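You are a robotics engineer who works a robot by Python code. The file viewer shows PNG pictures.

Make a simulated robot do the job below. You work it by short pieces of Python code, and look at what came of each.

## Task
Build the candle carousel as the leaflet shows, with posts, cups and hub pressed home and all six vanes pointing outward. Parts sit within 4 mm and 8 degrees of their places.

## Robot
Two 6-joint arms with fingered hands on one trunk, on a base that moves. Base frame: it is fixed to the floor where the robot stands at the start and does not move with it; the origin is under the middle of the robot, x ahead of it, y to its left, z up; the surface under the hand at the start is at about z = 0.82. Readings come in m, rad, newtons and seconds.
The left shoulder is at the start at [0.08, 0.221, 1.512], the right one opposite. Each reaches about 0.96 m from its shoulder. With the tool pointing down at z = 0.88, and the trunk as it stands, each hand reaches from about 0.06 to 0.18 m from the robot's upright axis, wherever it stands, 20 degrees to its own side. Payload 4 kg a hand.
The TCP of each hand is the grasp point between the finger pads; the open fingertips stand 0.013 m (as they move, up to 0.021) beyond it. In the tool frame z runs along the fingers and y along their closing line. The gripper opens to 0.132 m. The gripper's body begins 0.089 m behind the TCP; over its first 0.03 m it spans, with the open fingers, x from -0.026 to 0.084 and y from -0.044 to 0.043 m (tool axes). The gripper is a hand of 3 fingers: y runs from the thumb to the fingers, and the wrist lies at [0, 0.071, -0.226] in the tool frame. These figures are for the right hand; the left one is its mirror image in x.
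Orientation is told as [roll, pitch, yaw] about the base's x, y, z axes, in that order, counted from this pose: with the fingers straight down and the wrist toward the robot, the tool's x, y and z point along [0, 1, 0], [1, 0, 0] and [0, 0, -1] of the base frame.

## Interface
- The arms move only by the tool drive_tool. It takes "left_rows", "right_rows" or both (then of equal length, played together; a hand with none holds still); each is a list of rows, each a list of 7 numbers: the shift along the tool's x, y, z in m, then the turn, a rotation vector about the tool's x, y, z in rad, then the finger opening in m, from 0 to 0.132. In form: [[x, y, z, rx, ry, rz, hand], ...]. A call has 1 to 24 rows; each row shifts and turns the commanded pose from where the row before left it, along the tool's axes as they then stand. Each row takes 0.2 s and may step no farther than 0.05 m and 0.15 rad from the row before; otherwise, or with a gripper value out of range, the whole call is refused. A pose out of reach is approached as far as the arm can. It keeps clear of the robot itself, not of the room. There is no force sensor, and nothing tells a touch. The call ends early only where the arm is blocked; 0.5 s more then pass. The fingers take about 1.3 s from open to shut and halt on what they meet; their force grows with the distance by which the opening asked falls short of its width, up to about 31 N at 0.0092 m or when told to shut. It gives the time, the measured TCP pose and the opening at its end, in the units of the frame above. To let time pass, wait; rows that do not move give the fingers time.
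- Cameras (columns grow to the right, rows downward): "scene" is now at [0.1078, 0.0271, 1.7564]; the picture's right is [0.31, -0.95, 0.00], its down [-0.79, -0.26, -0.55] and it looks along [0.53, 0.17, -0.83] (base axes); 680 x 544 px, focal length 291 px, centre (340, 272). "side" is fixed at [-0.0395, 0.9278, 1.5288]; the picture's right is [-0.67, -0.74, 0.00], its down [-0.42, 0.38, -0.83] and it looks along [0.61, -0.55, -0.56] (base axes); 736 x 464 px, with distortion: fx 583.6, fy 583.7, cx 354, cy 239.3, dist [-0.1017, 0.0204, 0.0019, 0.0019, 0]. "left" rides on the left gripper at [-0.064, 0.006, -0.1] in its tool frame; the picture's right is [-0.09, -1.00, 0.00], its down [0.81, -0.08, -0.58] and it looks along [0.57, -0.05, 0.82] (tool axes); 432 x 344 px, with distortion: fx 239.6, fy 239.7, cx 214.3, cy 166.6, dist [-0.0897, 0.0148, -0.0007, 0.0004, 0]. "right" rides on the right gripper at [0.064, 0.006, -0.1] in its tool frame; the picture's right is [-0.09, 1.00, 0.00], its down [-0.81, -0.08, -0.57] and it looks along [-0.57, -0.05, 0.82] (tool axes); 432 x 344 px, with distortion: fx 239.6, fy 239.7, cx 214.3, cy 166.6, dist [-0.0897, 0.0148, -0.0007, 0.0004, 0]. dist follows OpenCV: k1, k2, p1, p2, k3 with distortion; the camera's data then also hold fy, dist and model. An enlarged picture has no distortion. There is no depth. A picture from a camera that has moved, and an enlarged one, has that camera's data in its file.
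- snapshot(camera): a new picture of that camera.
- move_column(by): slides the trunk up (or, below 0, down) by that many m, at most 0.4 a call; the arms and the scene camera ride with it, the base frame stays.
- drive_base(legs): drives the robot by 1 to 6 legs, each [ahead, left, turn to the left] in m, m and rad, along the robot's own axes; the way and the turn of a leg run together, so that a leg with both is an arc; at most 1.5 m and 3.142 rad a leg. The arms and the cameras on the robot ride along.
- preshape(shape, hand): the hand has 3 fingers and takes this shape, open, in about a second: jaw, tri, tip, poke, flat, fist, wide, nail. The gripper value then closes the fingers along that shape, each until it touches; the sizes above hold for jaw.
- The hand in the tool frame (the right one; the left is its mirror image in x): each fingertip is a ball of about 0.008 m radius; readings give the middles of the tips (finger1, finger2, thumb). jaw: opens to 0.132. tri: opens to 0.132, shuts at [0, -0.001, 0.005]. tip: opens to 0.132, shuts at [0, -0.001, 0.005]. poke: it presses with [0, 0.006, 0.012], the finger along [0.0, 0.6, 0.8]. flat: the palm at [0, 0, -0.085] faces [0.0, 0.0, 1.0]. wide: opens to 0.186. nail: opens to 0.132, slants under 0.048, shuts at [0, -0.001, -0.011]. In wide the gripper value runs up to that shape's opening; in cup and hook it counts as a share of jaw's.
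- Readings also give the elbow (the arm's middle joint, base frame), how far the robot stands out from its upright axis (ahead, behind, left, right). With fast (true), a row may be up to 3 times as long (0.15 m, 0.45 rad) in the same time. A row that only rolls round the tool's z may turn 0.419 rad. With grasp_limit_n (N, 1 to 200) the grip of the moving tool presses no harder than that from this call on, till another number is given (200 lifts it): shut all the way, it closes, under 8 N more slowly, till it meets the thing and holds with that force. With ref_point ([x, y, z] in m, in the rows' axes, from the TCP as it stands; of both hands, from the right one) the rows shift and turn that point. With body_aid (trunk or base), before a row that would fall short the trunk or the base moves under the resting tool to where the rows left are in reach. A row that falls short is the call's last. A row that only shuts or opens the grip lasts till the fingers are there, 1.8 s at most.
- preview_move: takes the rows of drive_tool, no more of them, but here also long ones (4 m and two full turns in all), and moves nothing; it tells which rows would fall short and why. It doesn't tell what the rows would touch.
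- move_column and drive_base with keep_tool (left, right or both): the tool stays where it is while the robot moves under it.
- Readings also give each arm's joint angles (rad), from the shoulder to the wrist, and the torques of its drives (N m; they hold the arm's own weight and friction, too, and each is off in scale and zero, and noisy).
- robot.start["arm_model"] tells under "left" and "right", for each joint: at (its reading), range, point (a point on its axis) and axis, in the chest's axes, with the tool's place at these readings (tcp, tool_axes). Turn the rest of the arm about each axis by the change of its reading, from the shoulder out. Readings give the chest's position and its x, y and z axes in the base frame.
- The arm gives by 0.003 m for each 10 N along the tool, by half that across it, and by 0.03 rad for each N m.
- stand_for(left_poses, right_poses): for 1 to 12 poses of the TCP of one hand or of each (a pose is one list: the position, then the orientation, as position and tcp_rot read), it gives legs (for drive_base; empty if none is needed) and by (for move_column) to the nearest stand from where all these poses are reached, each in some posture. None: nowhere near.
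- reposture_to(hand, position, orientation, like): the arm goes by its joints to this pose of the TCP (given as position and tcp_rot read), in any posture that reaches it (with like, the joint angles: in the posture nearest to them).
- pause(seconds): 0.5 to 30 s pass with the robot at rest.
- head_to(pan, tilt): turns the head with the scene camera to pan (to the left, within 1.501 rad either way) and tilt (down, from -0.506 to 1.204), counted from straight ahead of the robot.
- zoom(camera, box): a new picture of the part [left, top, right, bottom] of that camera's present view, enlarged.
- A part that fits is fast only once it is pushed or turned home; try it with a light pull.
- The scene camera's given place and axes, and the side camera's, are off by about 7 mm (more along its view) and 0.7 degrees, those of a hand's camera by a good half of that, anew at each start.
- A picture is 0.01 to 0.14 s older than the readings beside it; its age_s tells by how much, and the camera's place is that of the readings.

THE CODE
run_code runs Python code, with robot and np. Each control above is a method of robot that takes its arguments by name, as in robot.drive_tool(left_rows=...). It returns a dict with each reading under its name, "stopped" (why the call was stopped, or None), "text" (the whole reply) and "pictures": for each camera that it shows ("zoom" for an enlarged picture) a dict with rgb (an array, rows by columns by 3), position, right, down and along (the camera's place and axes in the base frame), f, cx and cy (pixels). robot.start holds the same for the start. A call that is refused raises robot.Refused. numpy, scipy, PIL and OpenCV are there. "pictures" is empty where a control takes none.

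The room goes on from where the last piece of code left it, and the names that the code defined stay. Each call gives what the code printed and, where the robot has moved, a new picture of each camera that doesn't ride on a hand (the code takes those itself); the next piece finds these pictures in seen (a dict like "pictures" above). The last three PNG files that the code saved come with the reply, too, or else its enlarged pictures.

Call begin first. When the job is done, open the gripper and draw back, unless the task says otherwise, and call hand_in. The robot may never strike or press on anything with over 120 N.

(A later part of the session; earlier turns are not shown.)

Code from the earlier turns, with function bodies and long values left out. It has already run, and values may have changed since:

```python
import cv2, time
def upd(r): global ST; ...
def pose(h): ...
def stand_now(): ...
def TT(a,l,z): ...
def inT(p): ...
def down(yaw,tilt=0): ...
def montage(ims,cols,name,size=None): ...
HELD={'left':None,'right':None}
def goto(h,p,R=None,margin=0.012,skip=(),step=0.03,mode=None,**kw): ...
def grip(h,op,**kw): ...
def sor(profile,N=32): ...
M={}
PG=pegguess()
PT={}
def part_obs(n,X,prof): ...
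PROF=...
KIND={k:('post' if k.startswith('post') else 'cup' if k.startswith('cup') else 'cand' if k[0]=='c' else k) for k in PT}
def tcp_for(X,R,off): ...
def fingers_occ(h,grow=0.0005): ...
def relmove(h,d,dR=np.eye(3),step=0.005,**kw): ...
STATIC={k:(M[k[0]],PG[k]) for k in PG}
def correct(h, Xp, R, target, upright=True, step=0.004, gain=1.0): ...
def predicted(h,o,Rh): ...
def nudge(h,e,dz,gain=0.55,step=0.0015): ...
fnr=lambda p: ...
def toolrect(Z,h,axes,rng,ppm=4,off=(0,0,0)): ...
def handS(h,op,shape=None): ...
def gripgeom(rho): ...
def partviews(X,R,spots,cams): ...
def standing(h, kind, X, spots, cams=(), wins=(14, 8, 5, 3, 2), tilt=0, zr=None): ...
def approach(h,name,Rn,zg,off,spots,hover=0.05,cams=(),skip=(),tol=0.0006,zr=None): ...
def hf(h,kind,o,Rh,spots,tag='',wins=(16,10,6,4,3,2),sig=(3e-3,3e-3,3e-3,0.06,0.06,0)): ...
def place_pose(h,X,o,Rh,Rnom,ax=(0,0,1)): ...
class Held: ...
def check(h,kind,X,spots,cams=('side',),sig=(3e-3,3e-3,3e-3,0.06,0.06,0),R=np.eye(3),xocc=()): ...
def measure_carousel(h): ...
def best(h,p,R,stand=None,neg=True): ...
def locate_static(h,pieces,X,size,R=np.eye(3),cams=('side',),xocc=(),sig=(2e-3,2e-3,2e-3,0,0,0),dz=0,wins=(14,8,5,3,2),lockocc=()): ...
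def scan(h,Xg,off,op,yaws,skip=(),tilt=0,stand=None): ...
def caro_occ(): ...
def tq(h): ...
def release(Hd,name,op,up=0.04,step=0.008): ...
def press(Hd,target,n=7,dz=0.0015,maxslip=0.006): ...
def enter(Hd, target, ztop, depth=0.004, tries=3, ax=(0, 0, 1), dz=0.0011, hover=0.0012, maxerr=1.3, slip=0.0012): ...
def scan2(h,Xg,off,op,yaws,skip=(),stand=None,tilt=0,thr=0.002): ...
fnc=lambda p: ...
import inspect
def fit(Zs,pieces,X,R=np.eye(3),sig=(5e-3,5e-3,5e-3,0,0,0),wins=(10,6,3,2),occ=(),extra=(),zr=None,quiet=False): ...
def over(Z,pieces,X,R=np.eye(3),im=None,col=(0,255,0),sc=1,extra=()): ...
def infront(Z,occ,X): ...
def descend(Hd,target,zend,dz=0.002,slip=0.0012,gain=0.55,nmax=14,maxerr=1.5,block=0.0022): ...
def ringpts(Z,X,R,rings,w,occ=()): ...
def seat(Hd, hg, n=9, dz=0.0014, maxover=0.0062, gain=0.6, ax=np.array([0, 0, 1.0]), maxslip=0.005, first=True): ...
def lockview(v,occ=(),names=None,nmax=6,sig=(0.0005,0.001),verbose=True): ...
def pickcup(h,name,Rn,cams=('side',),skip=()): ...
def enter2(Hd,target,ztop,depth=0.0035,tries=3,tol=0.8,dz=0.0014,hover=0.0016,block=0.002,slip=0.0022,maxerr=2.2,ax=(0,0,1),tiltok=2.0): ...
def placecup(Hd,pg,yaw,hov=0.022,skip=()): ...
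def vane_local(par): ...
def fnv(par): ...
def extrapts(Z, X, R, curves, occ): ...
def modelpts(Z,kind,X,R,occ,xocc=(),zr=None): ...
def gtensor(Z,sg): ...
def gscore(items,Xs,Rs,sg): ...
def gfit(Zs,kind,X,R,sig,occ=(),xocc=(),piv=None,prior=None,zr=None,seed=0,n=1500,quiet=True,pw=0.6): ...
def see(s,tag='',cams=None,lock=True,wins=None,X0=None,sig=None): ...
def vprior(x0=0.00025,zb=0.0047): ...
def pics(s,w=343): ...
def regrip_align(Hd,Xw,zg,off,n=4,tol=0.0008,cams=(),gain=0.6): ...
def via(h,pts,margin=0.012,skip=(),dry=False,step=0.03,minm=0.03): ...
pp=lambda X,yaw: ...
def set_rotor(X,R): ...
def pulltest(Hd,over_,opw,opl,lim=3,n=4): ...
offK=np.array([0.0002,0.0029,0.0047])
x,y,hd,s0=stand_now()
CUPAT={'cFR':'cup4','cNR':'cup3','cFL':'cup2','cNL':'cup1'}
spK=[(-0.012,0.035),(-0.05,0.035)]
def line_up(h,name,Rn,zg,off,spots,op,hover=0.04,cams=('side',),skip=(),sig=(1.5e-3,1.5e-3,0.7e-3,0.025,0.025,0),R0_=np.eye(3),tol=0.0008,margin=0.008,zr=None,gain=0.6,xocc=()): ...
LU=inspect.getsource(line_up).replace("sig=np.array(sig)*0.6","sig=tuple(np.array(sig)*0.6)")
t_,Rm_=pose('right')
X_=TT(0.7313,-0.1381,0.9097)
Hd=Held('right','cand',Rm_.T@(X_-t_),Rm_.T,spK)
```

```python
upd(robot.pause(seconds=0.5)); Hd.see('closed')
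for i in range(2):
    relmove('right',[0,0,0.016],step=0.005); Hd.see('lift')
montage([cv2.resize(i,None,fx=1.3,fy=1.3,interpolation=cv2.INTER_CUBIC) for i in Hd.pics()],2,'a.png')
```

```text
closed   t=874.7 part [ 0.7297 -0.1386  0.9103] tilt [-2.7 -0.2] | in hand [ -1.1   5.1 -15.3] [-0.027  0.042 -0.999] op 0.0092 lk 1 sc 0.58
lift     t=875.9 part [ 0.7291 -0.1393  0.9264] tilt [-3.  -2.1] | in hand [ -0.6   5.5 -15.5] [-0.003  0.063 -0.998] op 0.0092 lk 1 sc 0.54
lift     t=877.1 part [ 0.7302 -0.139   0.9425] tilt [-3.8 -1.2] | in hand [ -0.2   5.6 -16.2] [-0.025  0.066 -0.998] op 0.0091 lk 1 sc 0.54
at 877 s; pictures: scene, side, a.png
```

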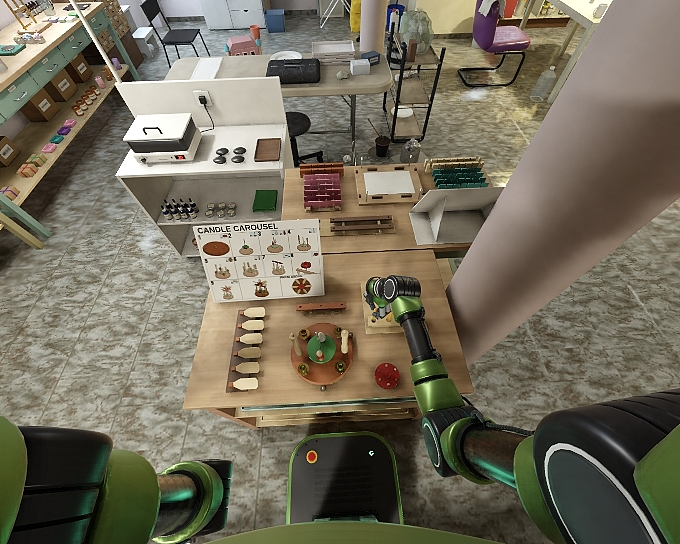

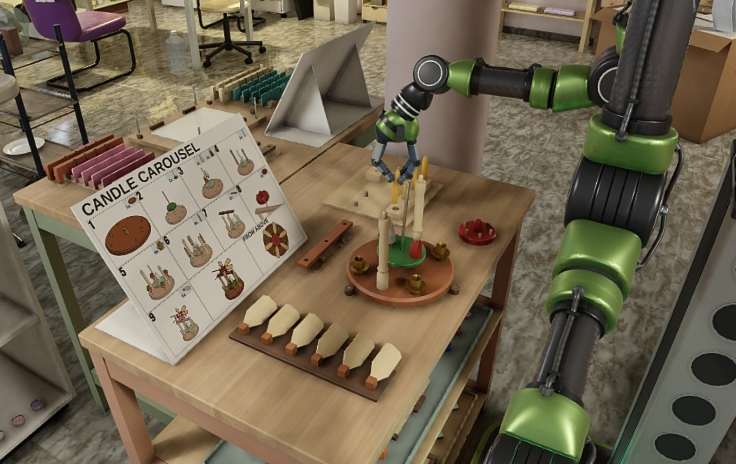

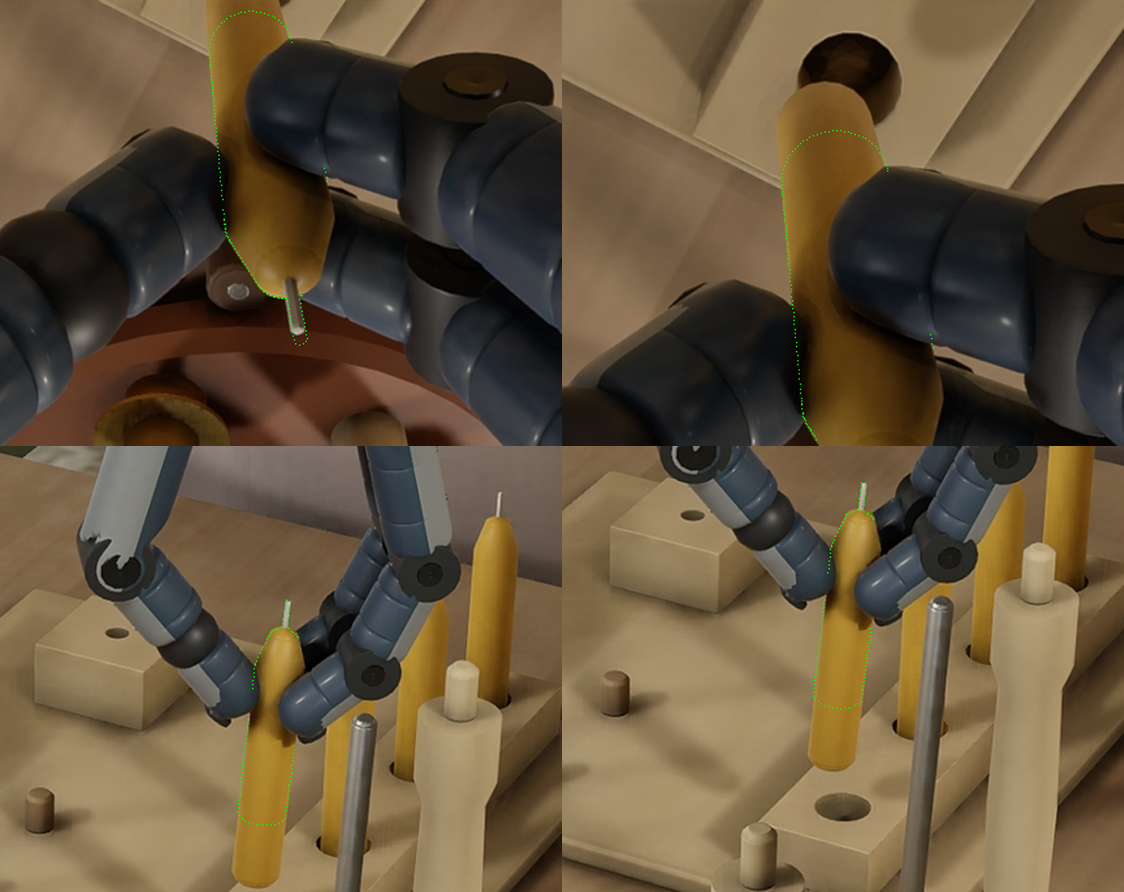

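```python
def candM(L,r=7.0,top=0,wick=8.2):
    return sor([(x/1000,(z+top)/1000) for x,z in [(r-0.8,-L),(r,-L+1),(r,-12),(4,-2),(1.5,0)]])+sor([(0.0007,top/1000),(0.0007,(top+wick)/1000)])
res=[]
for L in (78,79,80,81,82):
  for r in (6.8,7.0,7.2):
    M['tmp']=candM(L,r); X_,R_=gfit(Hd.Zs,'tmp',Hd.X,Hd.R,(0.5e-3,0.5e-3,0.5e-3,0.01,0.01,0),occ=fingers_occ('right'),xocc=Hd.xocc,n=400); res.append((round(gfit.score,3),L,r,inT(X_),inT(R_[:,2])))
for r in sorted(res,key=lambda a:-a[0])[:5]: print(r)
```

```text
(np.float64(0.645), 81, 6.8, array([ 0.7304, -0.1391,  0.9427]), array([-0.0578, -0.036 ,  0.9977]))
(np.float64(0.644), 80, 6.8, array([ 0.7302, -0.1389,  0.9422]), array([-0.0612, -0.0322,  0.9976]))
(np.float64(0.643), 80, 7.0, array([ 0.7302, -0.1389,  0.9423]), array([-0.0596, -0.0322,  0.9977]))
(np.float64(0.643), 81, 7.0, array([ 0.7303, -0.1393,  0.9427]), array([-0.0568, -0.0365,  0.9977]))
(np.float64(0.637), 80, 7.2, array([ 0.7302, -0.1391,  0.9424]), array([-0.0557, -0.0369,  0.9978]))
at 877 s; pictures: none, as the robot has not moved
```

```python
M['cand']=candM(80,7.0,top=80); PROF['cand']=[(7,0,80),(1,80,89)]; spK=[(0.068,0.035),(0.015,0.035)]
for k in ('c2','c3','c4'): PT[k]=PT[k]-[0,0,0.0803]; part_obs(k,PT[k],PROF['cand'])
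part_obs('c1',None,None)
Hd=Held('right','cand',Hd.o-Hd.Rh[:,2]*0.08,Hd.Rh,spK); Hd.sig=(0.7e-3,0.7e-3,0.7e-3,0.02,0.02,0)
Hd.xocc=caro_occ(); Hd.see('new')
RIM=0.8436+0.032
for pg,nm in CUPAT.items(): STATIC['cup'+pg]=(M['cup'],PT[nm])
via('right',[pp(TT(0.76,-0.12,0.90),-125),pp(TT(0.77,0.0,0.90),-90),pp(TT(0.74,0.10,0.90),-65),pp(TT(0.6911,0.1061,RIM+0.014),-65)],margin=0.008)
Hd.see('hover')
montage([cv2.resize(i,None,fx=1.3,fy=1.3,interpolation=cv2.INTER_CUBIC) for i in Hd.pics()],2,'a.png')
```

```text
new      t=877.1 part [ 0.735  -0.1364  0.8626] tilt [-3.3 -2. ] | in hand [ 0.6  0.3 63.7] [-0.008  0.066 -0.998] op 0.0091 lk 1 sc 0.65
   leg [ 0.7624 -0.1163  0.9636] (0.0169, 'rack') 0.478 0.04
   leg [0.7699 0.0044 0.9636] (0.0514, 'rack') 0.633 0.03
   leg [0.738  0.104  0.9636] (0.0407, 'cup2#1') 0.544 0.02
   leg [0.6891 0.1101 0.9532] (0.0102, 'cup2#1') 0.541 0.03
hover    t=883.1 part [0.6907 0.1055 0.8909] tilt [-0.3  1.4] | in hand [ 0.   1.3 64.1] [-0.001  0.046 -0.999] op 0.0088 lk 3 sc 0.67
at 883 s; pictures: scene, side, a.png
```

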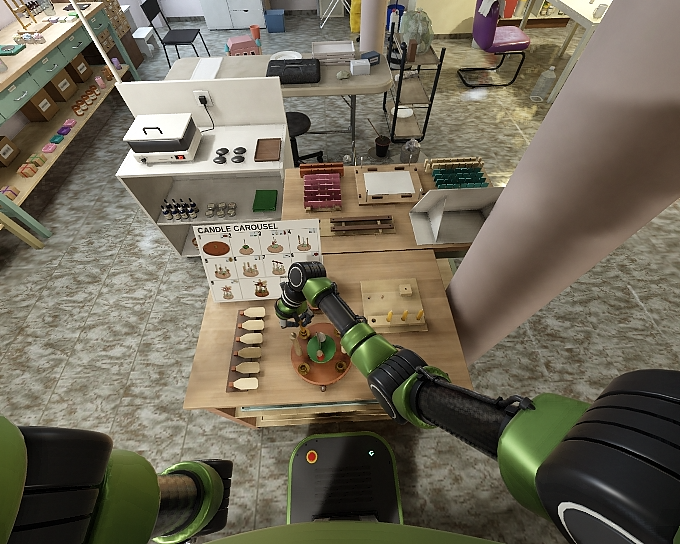

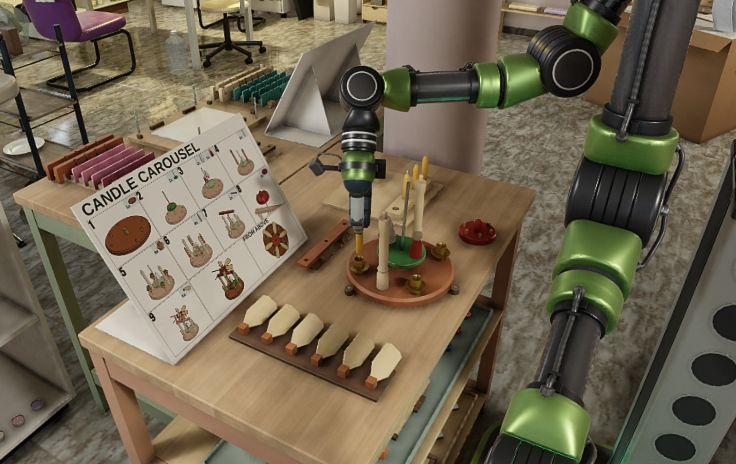

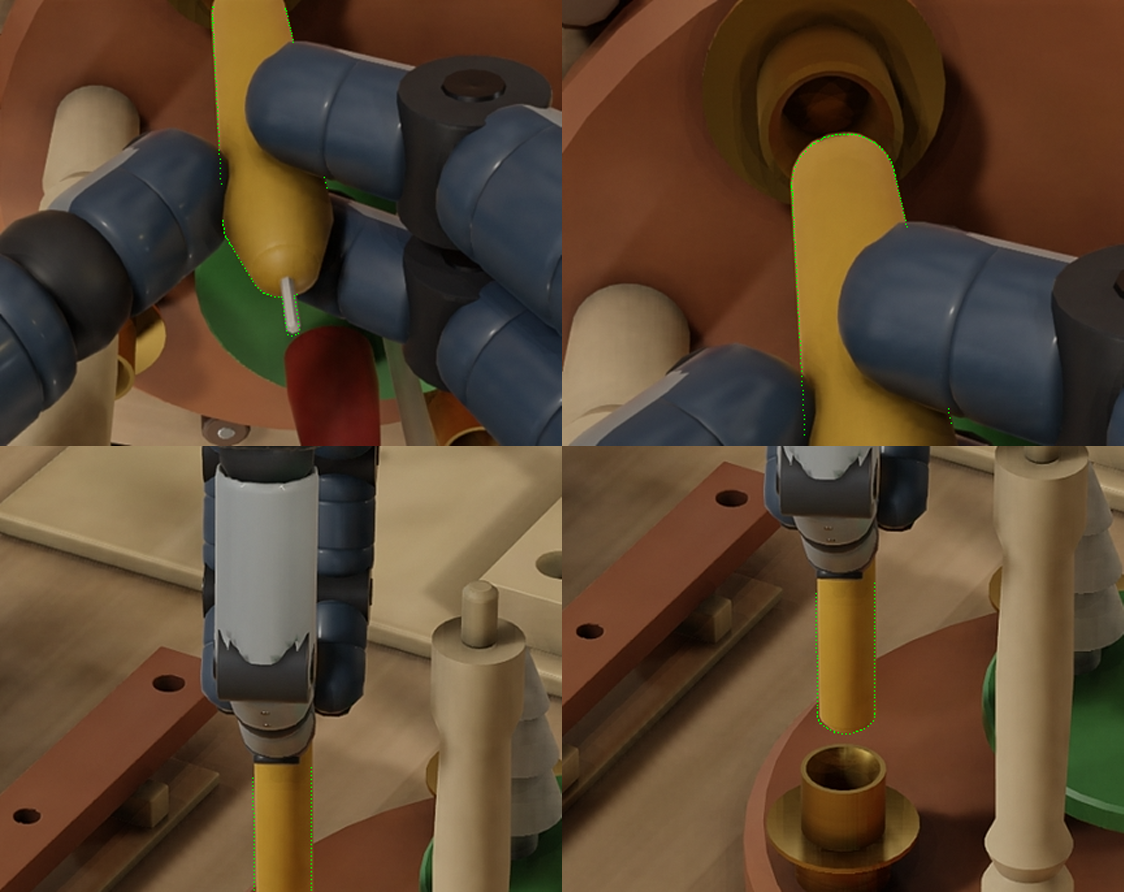

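```python
def insert_candle(Hd,pg):
    tg=np.r_[PG[pg][:2],RIM+0.003]; Hd.zr=None
    for i in range(6):
        e=Hd.err(tg); tl=np.degrees(np.linalg.norm(Hd.R[:2,2]))
        if np.hypot(*e[:2])<0.9 and abs(e[2])<1.8 and tl<1.5: break
        Hd.step(tg,-e[2]/1000*0.8,0.55 if np.hypot(*e[:2])<2.5 else 0.8,(0,0,1) if tl>1.0 else None,stepsize=0.004); Hd.see('centre')
    else: print('not centred'); return False
    o0=Hd.o.copy(); z0=Hd.t[2]; cmd=0
    for i in range(14):
        dz=0.003 if Hd.X[2]>0.8655 else 0.0016
        if Hd.X[2]>RIM-0.005: d=-(Hd.X-tg)*0.4
        else: d=-Hd.R[:,2]*0.06*0.4
        relmove(Hd.h,[d[0],d[1],-dz],step=0.003); cmd+=dz
        Hd.zr=(max(-1e-3,RIM-(Hd.X[2]-dz)+0.004),1) if Hd.X[2]-dz<RIM else None
        Hd.see('down'); ov=cmd-(z0-Hd.t[2]); sl=o0[2]-Hd.o[2]; print('      over %.1f slid %.1f'%(ov*1000,sl*1000))
        if sl>0.0013 or ov+sl>0.003: break
    Hd.over=ov; return Hd.X[2]<0.864
ok=insert_candle(Hd,'cFL'); print(ok)
montage([cv2.resize(i,None,fx=1.3,fy=1.3,interpolation=cv2.INTER_CUBIC) for i in Hd.pics()],2,'a.png')
```

```text
centre   t=884.2 part [0.6906 0.1051 0.8792] tilt [0.5 0.1] | in hand [ 0.1  1.4 63.9] [ 0.004  0.046 -0.999] op 0.0088 lk 3 sc 0.67
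centre   t=884.5 part [0.6906 0.105  0.8794] tilt [0.6 0.3] | in hand [-0.   1.5 63.9] [ 0.007  0.043 -0.999] op 0.0088 lk 3 sc 0.68
centre   t=885.0 part [0.6904 0.1062 0.8786] tilt [ 0.6 -0.1] | in hand [ 0.1  1.1 64. ] [ 0.005  0.049 -0.999] op 0.0088 lk 2 sc 0.68
down     t=885.9 part [0.6914 0.105  0.8749] tilt [0.7 0. ] | in hand [ 0.1  1.4 63.5] [ 0.008  0.047 -0.999] op 0.0088 lk 1 sc 0.67
      over -1.3 slid 0.5
down     t=886.8 part [0.6912 0.106  0.8724] tilt [0.7 0.1] | in hand [-0.1  1.3 63.8] [ 0.007  0.047 -0.999] op 0.0088 lk 1 sc 0.68
      over -0.5 slid 0.3
down     t=887.4 part [0.691  0.1059 0.8698] tilt [0.6 0.2] | in hand [-0.   1.5 63.9] [ 0.006  0.045 -0.999] op 0.0088 lk 1 sc 0.66
      over 0.0 slid 0.1
down     t=888.0 part [0.6912 0.1061 0.867 ] tilt [0.4 0. ] | in hand [ 0.1  1.3 64.1] [ 0.003  0.046 -0.999] op 0.0088 lk 1 sc 0.66
      over 0.5 slid -0.0
down     t=888.8 part [0.6912 0.1062 0.8636] tilt [ 0.1 -0.2] | in hand [ 0.4  1.2 64.2] [-0.004  0.047 -0.999] op 0.0088 lk 1 sc 0.66
      over 0.1 slid -0.1
down     t=889.2 part [0.6911 0.1062 0.8619] tilt [ 0.1 -0.3] | in hand [ 0.4  1.3 64.3] [-0.005  0.047 -0.999] op 0.0088 lk 1 sc 0.65
      over 0.1 slid -0.2
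down     t=889.9 part [0.6912 0.1064 0.8604] tilt [ 0.1 -0.4] | in hand [ 0.4  1.2 64.3] [-0.005  0.048 -0.999] op 0.0088 lk 1 sc 0.64
      over 0.3 slid -0.3
down     t=890.6 part [0.6911 0.1062 0.8587] tilt [ 0.2 -0.4] | in hand [ 0.2  1.3 64.4] [-0.004  0.047 -0.999] op 0.0088 lk 1 sc 0.64
      over 0.3 slid -0.4
down     t=891.2 part [0.6912 0.1065 0.8571] tilt [ 0.  -0.6] | in hand [ 0.3  1.  64.6] [-0.009  0.051 -0.999] op 0.0088 lk 1 sc 0.64
      over 0.5 slid -0.6
down     t=891.6 part [0.6915 0.107  0.8561] tilt [-0.3  0.1] | in hand [ 0.2  1.9 64.5] [-0.008  0.037 -0.999] op 0.0088 lk 1 sc 0.64
      over 1.0 slid -0.5
down     t=892.0 part [0.692  0.1069 0.856 ] tilt [-0.7 -0.1] | in hand [ 0.5  1.8 64.2] [-0.014  0.038 -0.999] op 0.0087 lk 1 sc 0.64
      over 2.2 slid -0.2
down     t=892.5 part [0.6921 0.107  0.8559] tilt [-0.7  0.3] | in hand [-0.   2.2 64.1] [-0.01   0.033 -0.999] op 0.0091 lk 1 sc 0.64
      over 3.6 slid -0.1
True
at 893 s; pictures: scene, side, a.png
```

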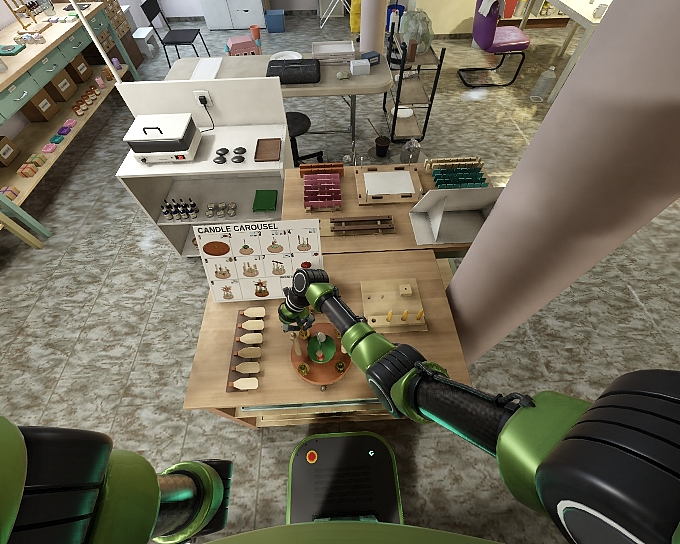

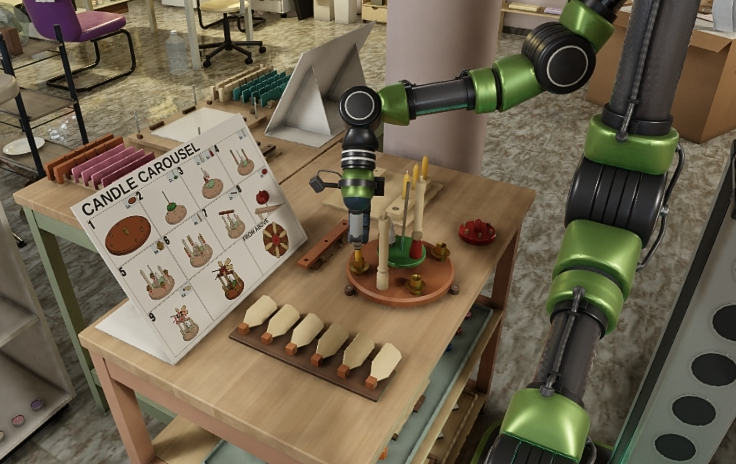

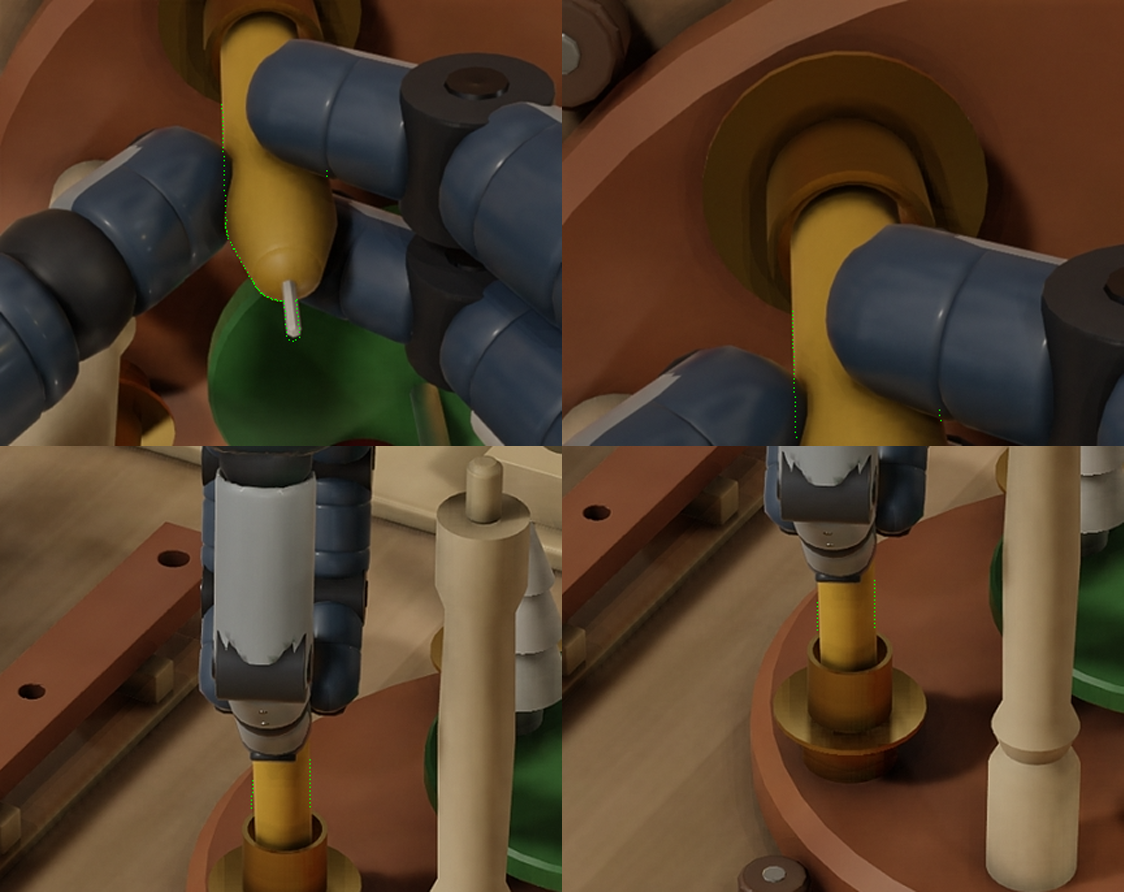

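```python
def drop_candle(Hd,name,pg):
    if Hd.over>0.0015: relmove(Hd.h,[0,0,Hd.over-0.001],step=0.002)
    grip(Hd.h,0.021,grasp_limit_n=200); HELD[Hd.h]=None; relmove(Hd.h,[0,0,0.05],step=0.008)
    Hd.see('left',X0=(np.r_[PG[pg][:2],0.856],np.eye(3)),sig=(1e-3,1e-3,1e-3,0.02,0.02,0)); HELD[Hd.h]=None
    PT[name]=np.r_[PG[pg][:2],0.856]; part_obs(name,PT[name],[(9,0,80),(3,80,89)]); STATIC.pop('cup'+pg,None)
def pick_candle(name,yaw=-145):
    Hd=line_up('right',name,down(yaw),0.06,offK,spK,0.024,hover=0.045,zr=(0.022,1),xocc=caro_occ())
    if np.linalg.norm(Hd.e[:2])>0.0013: raise Exception('not lined up')
    grip('right',0.013,grasp_limit_n=200); grip('right',0.004,grasp_limit_n=10); upd(robot.pause(seconds=0.5))
    Hd.sig=(0.8e-3,0.8e-3,0.7e-3,0.035,0.035,0); Hd.see('closed')
    relmove('right',[0,0,0.034],step=0.005); Hd.zr=None; Hd.see('lift'); part_obs(name,None,None); Hd.sig=(0.7e-3,0.7e-3,0.7e-3,0.02,0.02,0)
    return Hd
drop_candle(Hd,'c1','cFL'); ims=Hd.pics()
via('right',[(TT(0.75,0.09,0.99),down(-65)),(TT(0.77,-0.02,0.99),down(-90)),(TT(0.74,-0.18,0.98),down(-140))])
Hd=pick_candle('c2')
montage(ims+Hd.pics(),4,'a.png')
```

```text
left     t=896.4 part [0.6915 0.1062 0.8567] tilt [-0.4 -0.1] | in hand [  1.3  -0.5 111.5] [-0.011  0.041 -0.999] op 0.0213 lk 3 sc 0.68
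   leg [0.75 0.09 0.99] (0.0178, 'c1#1') 0.46 0.02
   leg [ 0.77 -0.02  0.99] (0.0558, 'c1#1') 0.46 0.02
   leg [ 0.74 -0.18  0.98] (0.0484, 'c2#1') 0.543 0.03
hover    t=902.6 part [ 0.7307 -0.1893  0.8298] tilt [ 0.6 -1.3] | in hand [  0.6   3.3 109.2] [ 0.022  0.007 -1.   ] op 0.0246 lk 3 sc 0.68
align    t=904.3 part [ 0.7297 -0.1877  0.8297] tilt [ 1.5 -2.8] | in hand [-5.2  0.3 65.7] [ 0.06   0.005 -0.998] op 0.0246 lk 2 sc 0.68
    err [ 0.855   2.7518 -1.0955]
align    t=904.8 part [ 0.7293 -0.1873  0.8299] tilt [ 1.6 -2.8] | in hand [-4.2  2.6 64.4] [ 0.063  0.003 -0.998] op 0.0246 lk 3 sc 0.69
    err [-0.2544  0.5498  0.1496]
closed   t=907.7 part [ 0.7299 -0.1857  0.8302] tilt [-0.8 -5.5] | in hand [-5.1  1.1 64. ] [ 0.076  0.065 -0.995] op 0.0071 lk 3 sc 0.62
lift     t=909.6 part [ 0.7332 -0.1895  0.8652] tilt [-4.3 -2.4] | in hand [ 0.8 -0.2 64.3] [-0.004  0.083 -0.997] op 0.0062 lk 3 sc 0.65
at 910 s; pictures: scene, side, a.png
```

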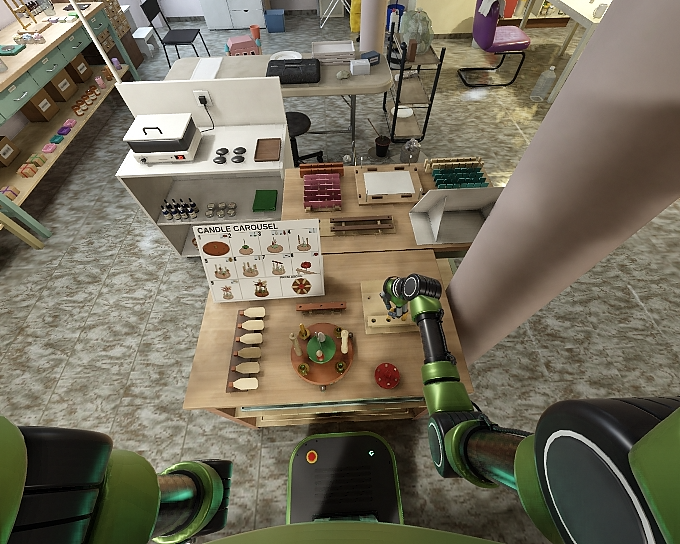

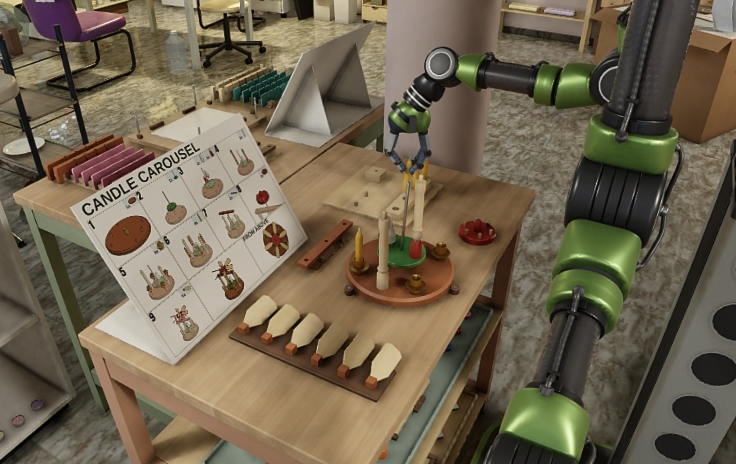

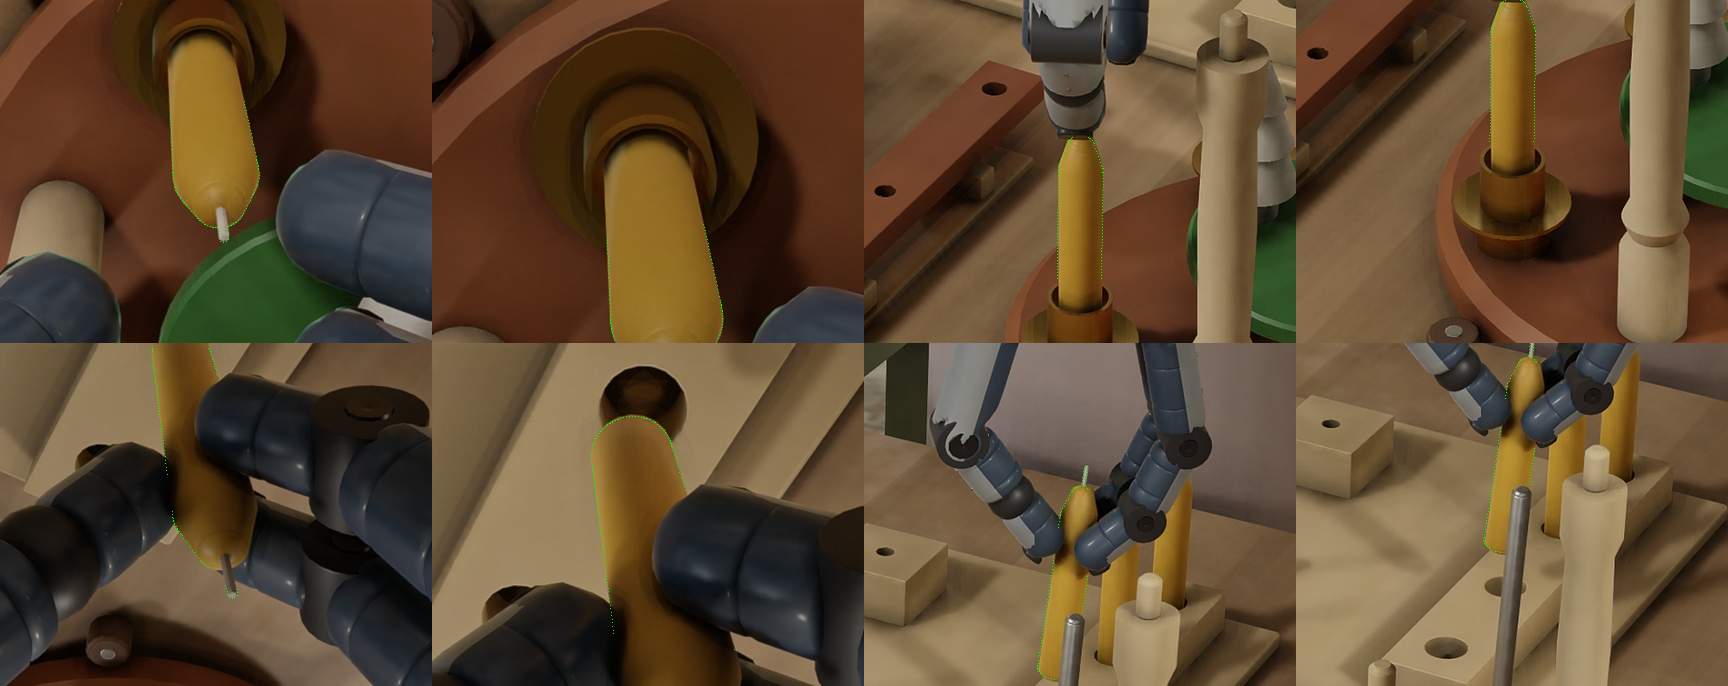

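```python
relmove('right',[0,0,0.03],step=0.01)
Hd.xocc=caro_occ()
pts=[pp(TT(0.66,-0.14,0.90),-110),pp(TT(0.52,-0.06,0.90),-100),pp(TT(0.50,0.05,0.90),-100),pp(TT(0.535,0.108,0.90),-100),pp(TT(0.5722,0.1062,RIM+0.014),-100)]
via('right',pts,margin=0.008)
Hd.see('hover'); ok=insert_candle(Hd,'cNL'); print(ok)
montage(Hd.pics(),4,'a.png')
```

```text
leg [ 0.6612 -0.1349  0.9641] (0.0437, 'c3#0') 0.542 0.04
   leg [ 0.5203 -0.0548  0.9641] (0.0112, 'post1#0') 0.483 0.02
   leg [0.5003 0.0552 0.9641] (0.0497, 'cup3#1') 0.48 0.03
   leg [0.5353 0.1132 0.9641] (0.0315, 'cup1#1') 0.356 0.02
   leg [0.5725 0.1114 0.9537] (0.0102, 'cup1#1') 0.34 0.02
hover    t=919.5 part [0.5719 0.1027 0.8902] tilt [0.2 2. ] | in hand [ 1.5  1.9 63.6] [-0.003  0.048 -0.999] op 0.0058 lk 3 sc 0.66
centre   t=920.5 part [0.5703 0.1063 0.8807] tilt [0.1 0.2] | in hand [ 1.3  1.9 63.8] [-0.003  0.049 -0.999] op 0.0058 lk 3 sc 0.67
centre   t=921.2 part [0.5715 0.1068 0.8786] tilt [0.  0.2] | in hand [ 1.3  1.9 64.1] [-0.006  0.048 -0.999] op 0.0058 lk 1 sc 0.67
centre   t=921.5 part [0.5717 0.1068 0.8785] tilt [-0.3  0.2] | in hand [ 1.4  1.9 64.2] [-0.011  0.049 -0.999] op 0.0058 lk 1 sc 0.67
down     t=922.5 part [0.572  0.1053 0.8755] tilt [-0.3  0.2] | in hand [ 1.6  1.8 64.2] [-0.011  0.048 -0.999] op 0.0058 lk 1 sc 0.67
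      over 0.0 slid -0.1
down     t=923.2 part [0.5718 0.1066 0.8711] tilt [0.3 0.1] | in hand [-0.3  1.9 65.1] [ 0.     0.048 -0.999] op 0.0058 lk 0 sc 0.67
      over -0.6 slid -0.9
down     t=923.9 part [0.573  0.1061 0.8696] tilt [-0.8  0.6] | in hand [ 1.7  2.1 64.9] [-0.02   0.045 -0.999] op 0.0058 lk 1 sc 0.68
      over 0.8 slid -0.7
down     t=924.7 part [0.573  0.1052 0.8664] tilt [-0.9  0.8] | in hand [ 1.7  2.2 64.9] [-0.022  0.041 -0.999] op 0.0058 lk 1 sc 0.67
      over 0.6 slid -0.7
down     t=925.5 part [0.5739 0.1049 0.863 ] tilt [-1.3  0.6] | in hand [ 2.5  2.2 64.8] [-0.029  0.045 -0.999] op 0.0058 lk 1 sc 0.67
      over 0.0 slid -0.6
down     t=926.0 part [0.5742 0.1048 0.8611] tilt [-0.9  0.4] | in hand [ 2.2  2.  64.6] [-0.022  0.048 -0.999] op 0.0058 lk 1 sc 0.67
      over -0.4 slid -0.4
down     t=926.7 part [0.5741 0.1057 0.8598] tilt [-0.2 -0.5] | in hand [ 1.   1.5 64.5] [-0.007  0.06  -0.998] op 0.0068 lk 1 sc 0.66
      over -0.1 slid -0.3
down     t=927.5 part [0.5733 0.1061 0.8587] tilt [ 0.2 -0.9] | in hand [ 0.7  1.3 64.3] [ 0.001  0.067 -0.998] op 0.0058 lk 1 sc 0.66
      over 0.1 slid -0.1
down     t=928.3 part [0.5727 0.1066 0.8578] tilt [ 1.  -0.8] | in hand [ 0.2  1.5 63.7] [ 0.015  0.061 -0.998] op 0.0053 lk 1 sc 0.65
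      over 0.2 slid 0.5
down     t=929.1 part [0.5725 0.1061 0.857 ] tilt [ 0.9 -0.1] | in hand [ 0.4  1.9 63.3] [ 0.011  0.05  -0.999] op 0.006 lk 1 sc 0.67
      over 0.5 slid 0.9
down     t=929.9 part [0.5732 0.1056 0.8566] tilt [ 0.2 -0.1] | in hand [ 1.1  1.9 63.2] [ 0.001  0.051 -0.999] op 0.0062 lk 1 sc 0.64
      over 1.7 slid 1.0
down     t=930.7 part [0.5732 0.1062 0.8565] tilt [-0.3  0.4] | in hand [ 1.1  2.5 63. ] [-0.007  0.043 -0.999] op 0.0063 lk 1 sc 0.64
      over 2.9 slid 1.2
True
at 931 s; pictures: scene, side, a.png
```

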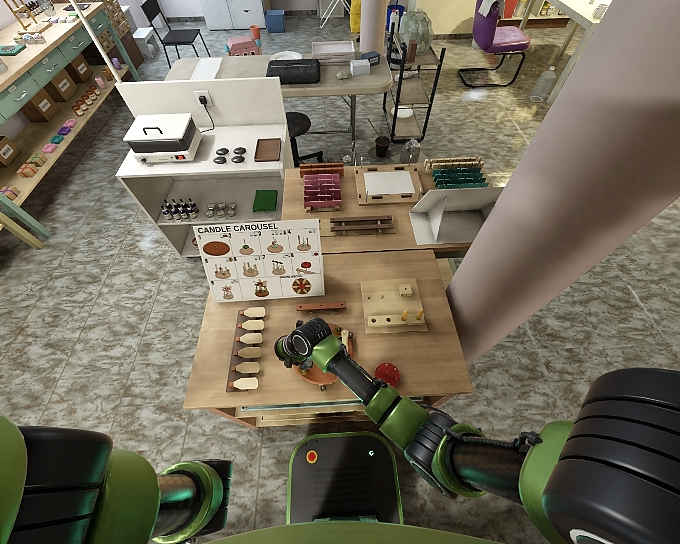

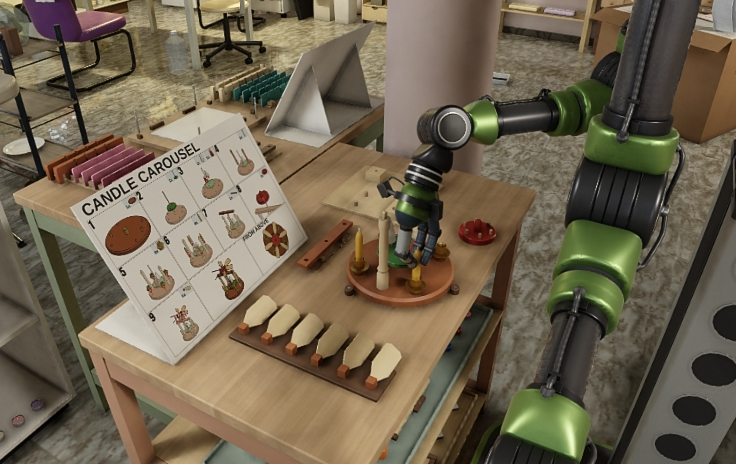

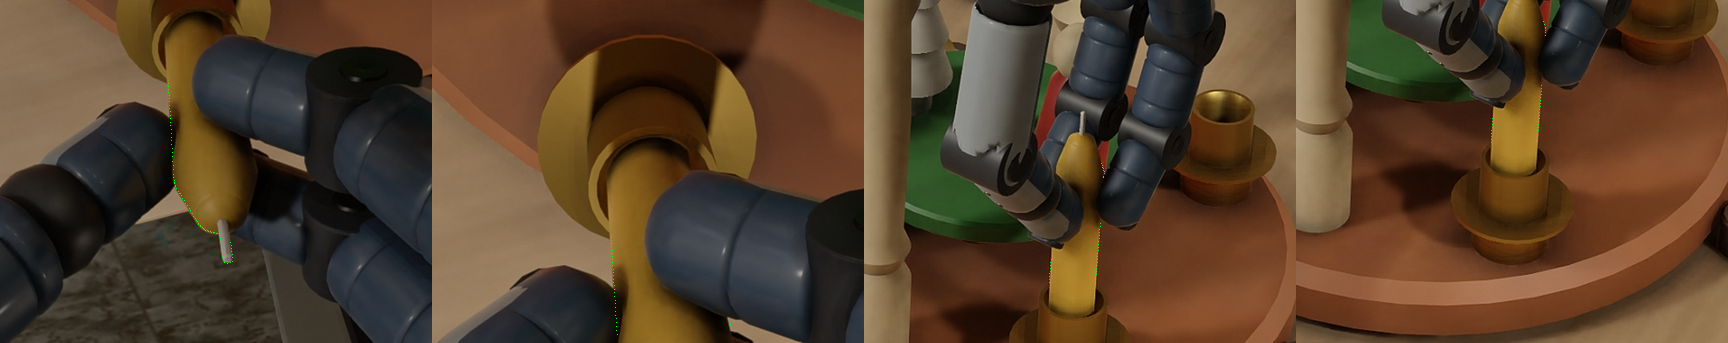

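```python
drop_candle(Hd,'c2','cNL'); ims=Hd.pics()
via('right',[(TT(0.52,0.10,0.985),down(-100)),(TT(0.50,0.04,0.985),down(-100)),(TT(0.52,-0.09,0.98),down(-100)),(TT(0.66,-0.19,0.98),down(-125)),(TT(0.73,-0.24,0.97),down(-142))])
Hd=pick_candle('c3')
montage(ims+Hd.pics(),4,'a.png')
```

```text
left     t=934.4 part [0.5727 0.1067 0.8573] tilt [ 0.3 -0.2] | in hand [  1.7  -0.9 110.8] [-0.     0.055 -0.998] op 0.0213 lk 2 sc 0.68
   leg [0.52  0.1   0.985] (0.0166, 'c2#1') 0.354 0.03
   leg [0.5   0.04  0.985] (0.0516, 'c2#1') 0.464 0.02
   leg [ 0.52 -0.09  0.98] (0.0722, 'rotor#s5') 0.485 0.03
   leg [ 0.66 -0.19  0.98] (0.0529, 'post1#0') 0.432 0.02
   leg [ 0.73 -0.24  0.97] (0.0413, 'c3#1') 0.47 0.02
hover    t=944.0 part [ 0.7309 -0.2428  0.8296] tilt [ 0.6 -1.2] | in hand [ -0.4   0.7 110.3] [ 0.027  0.009 -1.   ] op 0.0249 lk 3 sc 0.69
align    t=945.6 part [ 0.73   -0.2416  0.8294] tilt [ 1.1 -2.1] | in hand [ 0.   5.2 64.2] [ 0.038  0.006 -0.999] op 0.0249 lk 3 sc 0.68
    err [-0.9817 -3.3097  0.4014]
align    t=946.2 part [ 0.7298 -0.2415  0.8295] tilt [ 1.3 -2.3] | in hand [-2.4  3.8 64.8] [ 0.043  0.005 -0.999] op 0.0249 lk 3 sc 0.68
    err [-0.9878 -0.6689 -0.1468]
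align    t=946.8 part [ 0.7297 -0.2416  0.8296] tilt [ 1.2 -2.1] | in hand [-2.   2.5 64.3] [ 0.041  0.004 -0.999] op 0.0249 lk 3 sc 0.68
    err [ 0.2782 -0.1382  0.3939]
closed   t=949.8 part [ 0.7315 -0.241   0.8311] tilt [-2.3 -3.5] | in hand [-1.6  0.4 63. ] [ 0.026  0.069 -0.997] op 0.0072 lk 3 sc 0.61
lift     t=951.6 part [ 0.7346 -0.2438  0.8654] tilt [-3.7 -2. ] | in hand [ 1.  -0.  63.3] [-0.009  0.074 -0.997] op 0.0068 lk 3 sc 0.65
at 952 s; pictures: scene, side, a.png
```

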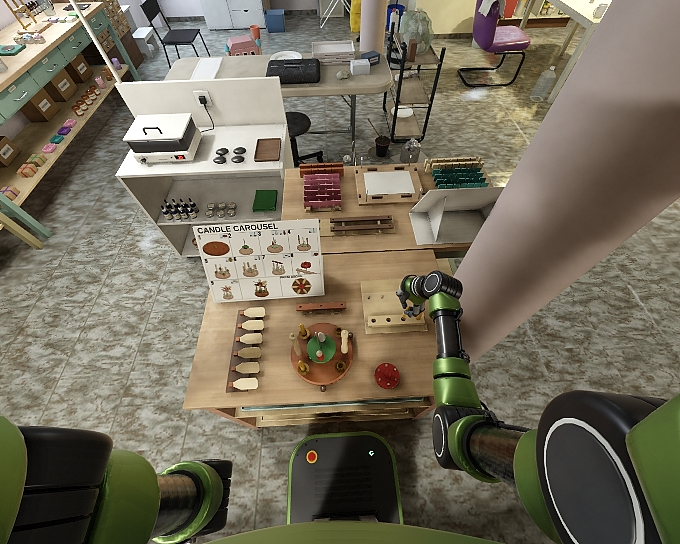

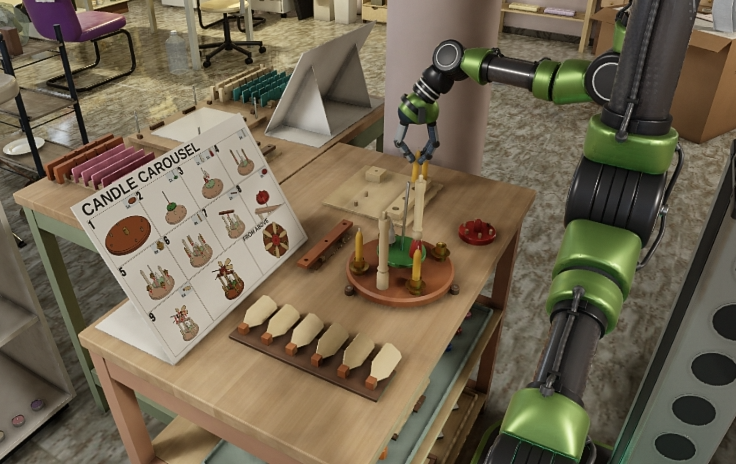

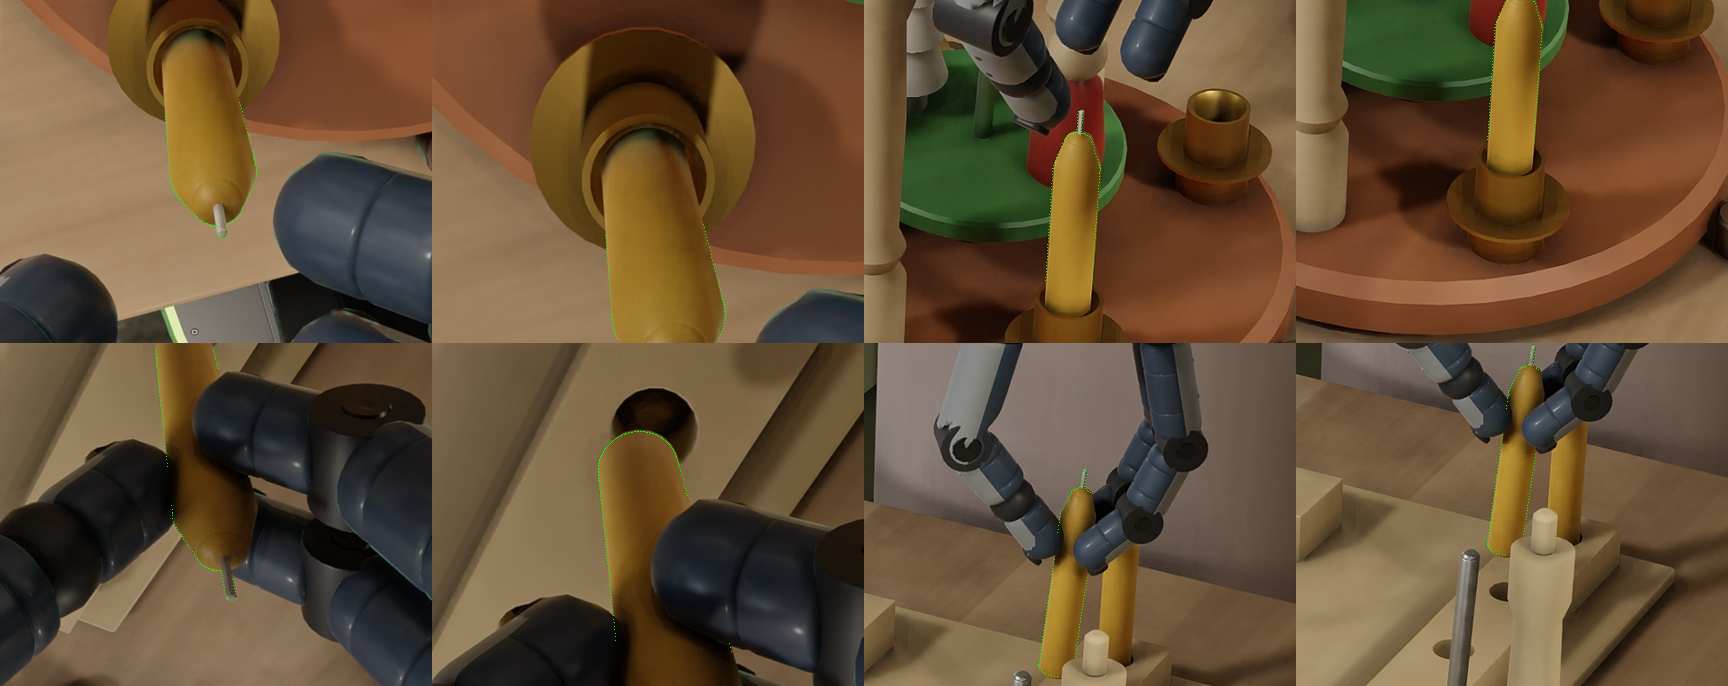

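```python
relmove('right',[0,0,0.03],step=0.01)
Hd.xocc=caro_occ()
via('right',[pp(TT(0.745,-0.12,0.90),-115),pp(TT(0.74,-0.04,0.895),-105)],margin=0.008)
Hd.see('near')
via('right',[pp(TT(0.6911,-0.0127,RIM+0.014),-105)],margin=0.006)
Hd.see('hover',cams=('side','scene'))
montage(Hd.pics(),3,'a.png')
```

```text
leg [ 0.7466 -0.1156  0.9631] (0.0446, 'rack') 0.68 0.02
   leg [ 0.7408 -0.0354  0.9581] (0.0439, 'cup4#1') 0.68 0.02
near     t=955.7 part [ 0.7402 -0.0401  0.8937] tilt [-1.1  1.3] | in hand [ 2.1 -0.2 63.8] [-0.034  0.064 -0.997] op 0.0077 lk 1 sc 0.68
   leg [ 0.6922 -0.009   0.9533] (0.0101, 'cup4#1') 0.697 0.02
hover    t=956.6 part [ 0.6907 -0.0112  0.8891] tilt [ 0.5 -0.2] | in hand [ 2.1 -0.  63. ] [-0.028  0.063 -0.998] op 0.0077 lk 6 sc 0.67
at 957 s; pictures: scene, side, a.png
```

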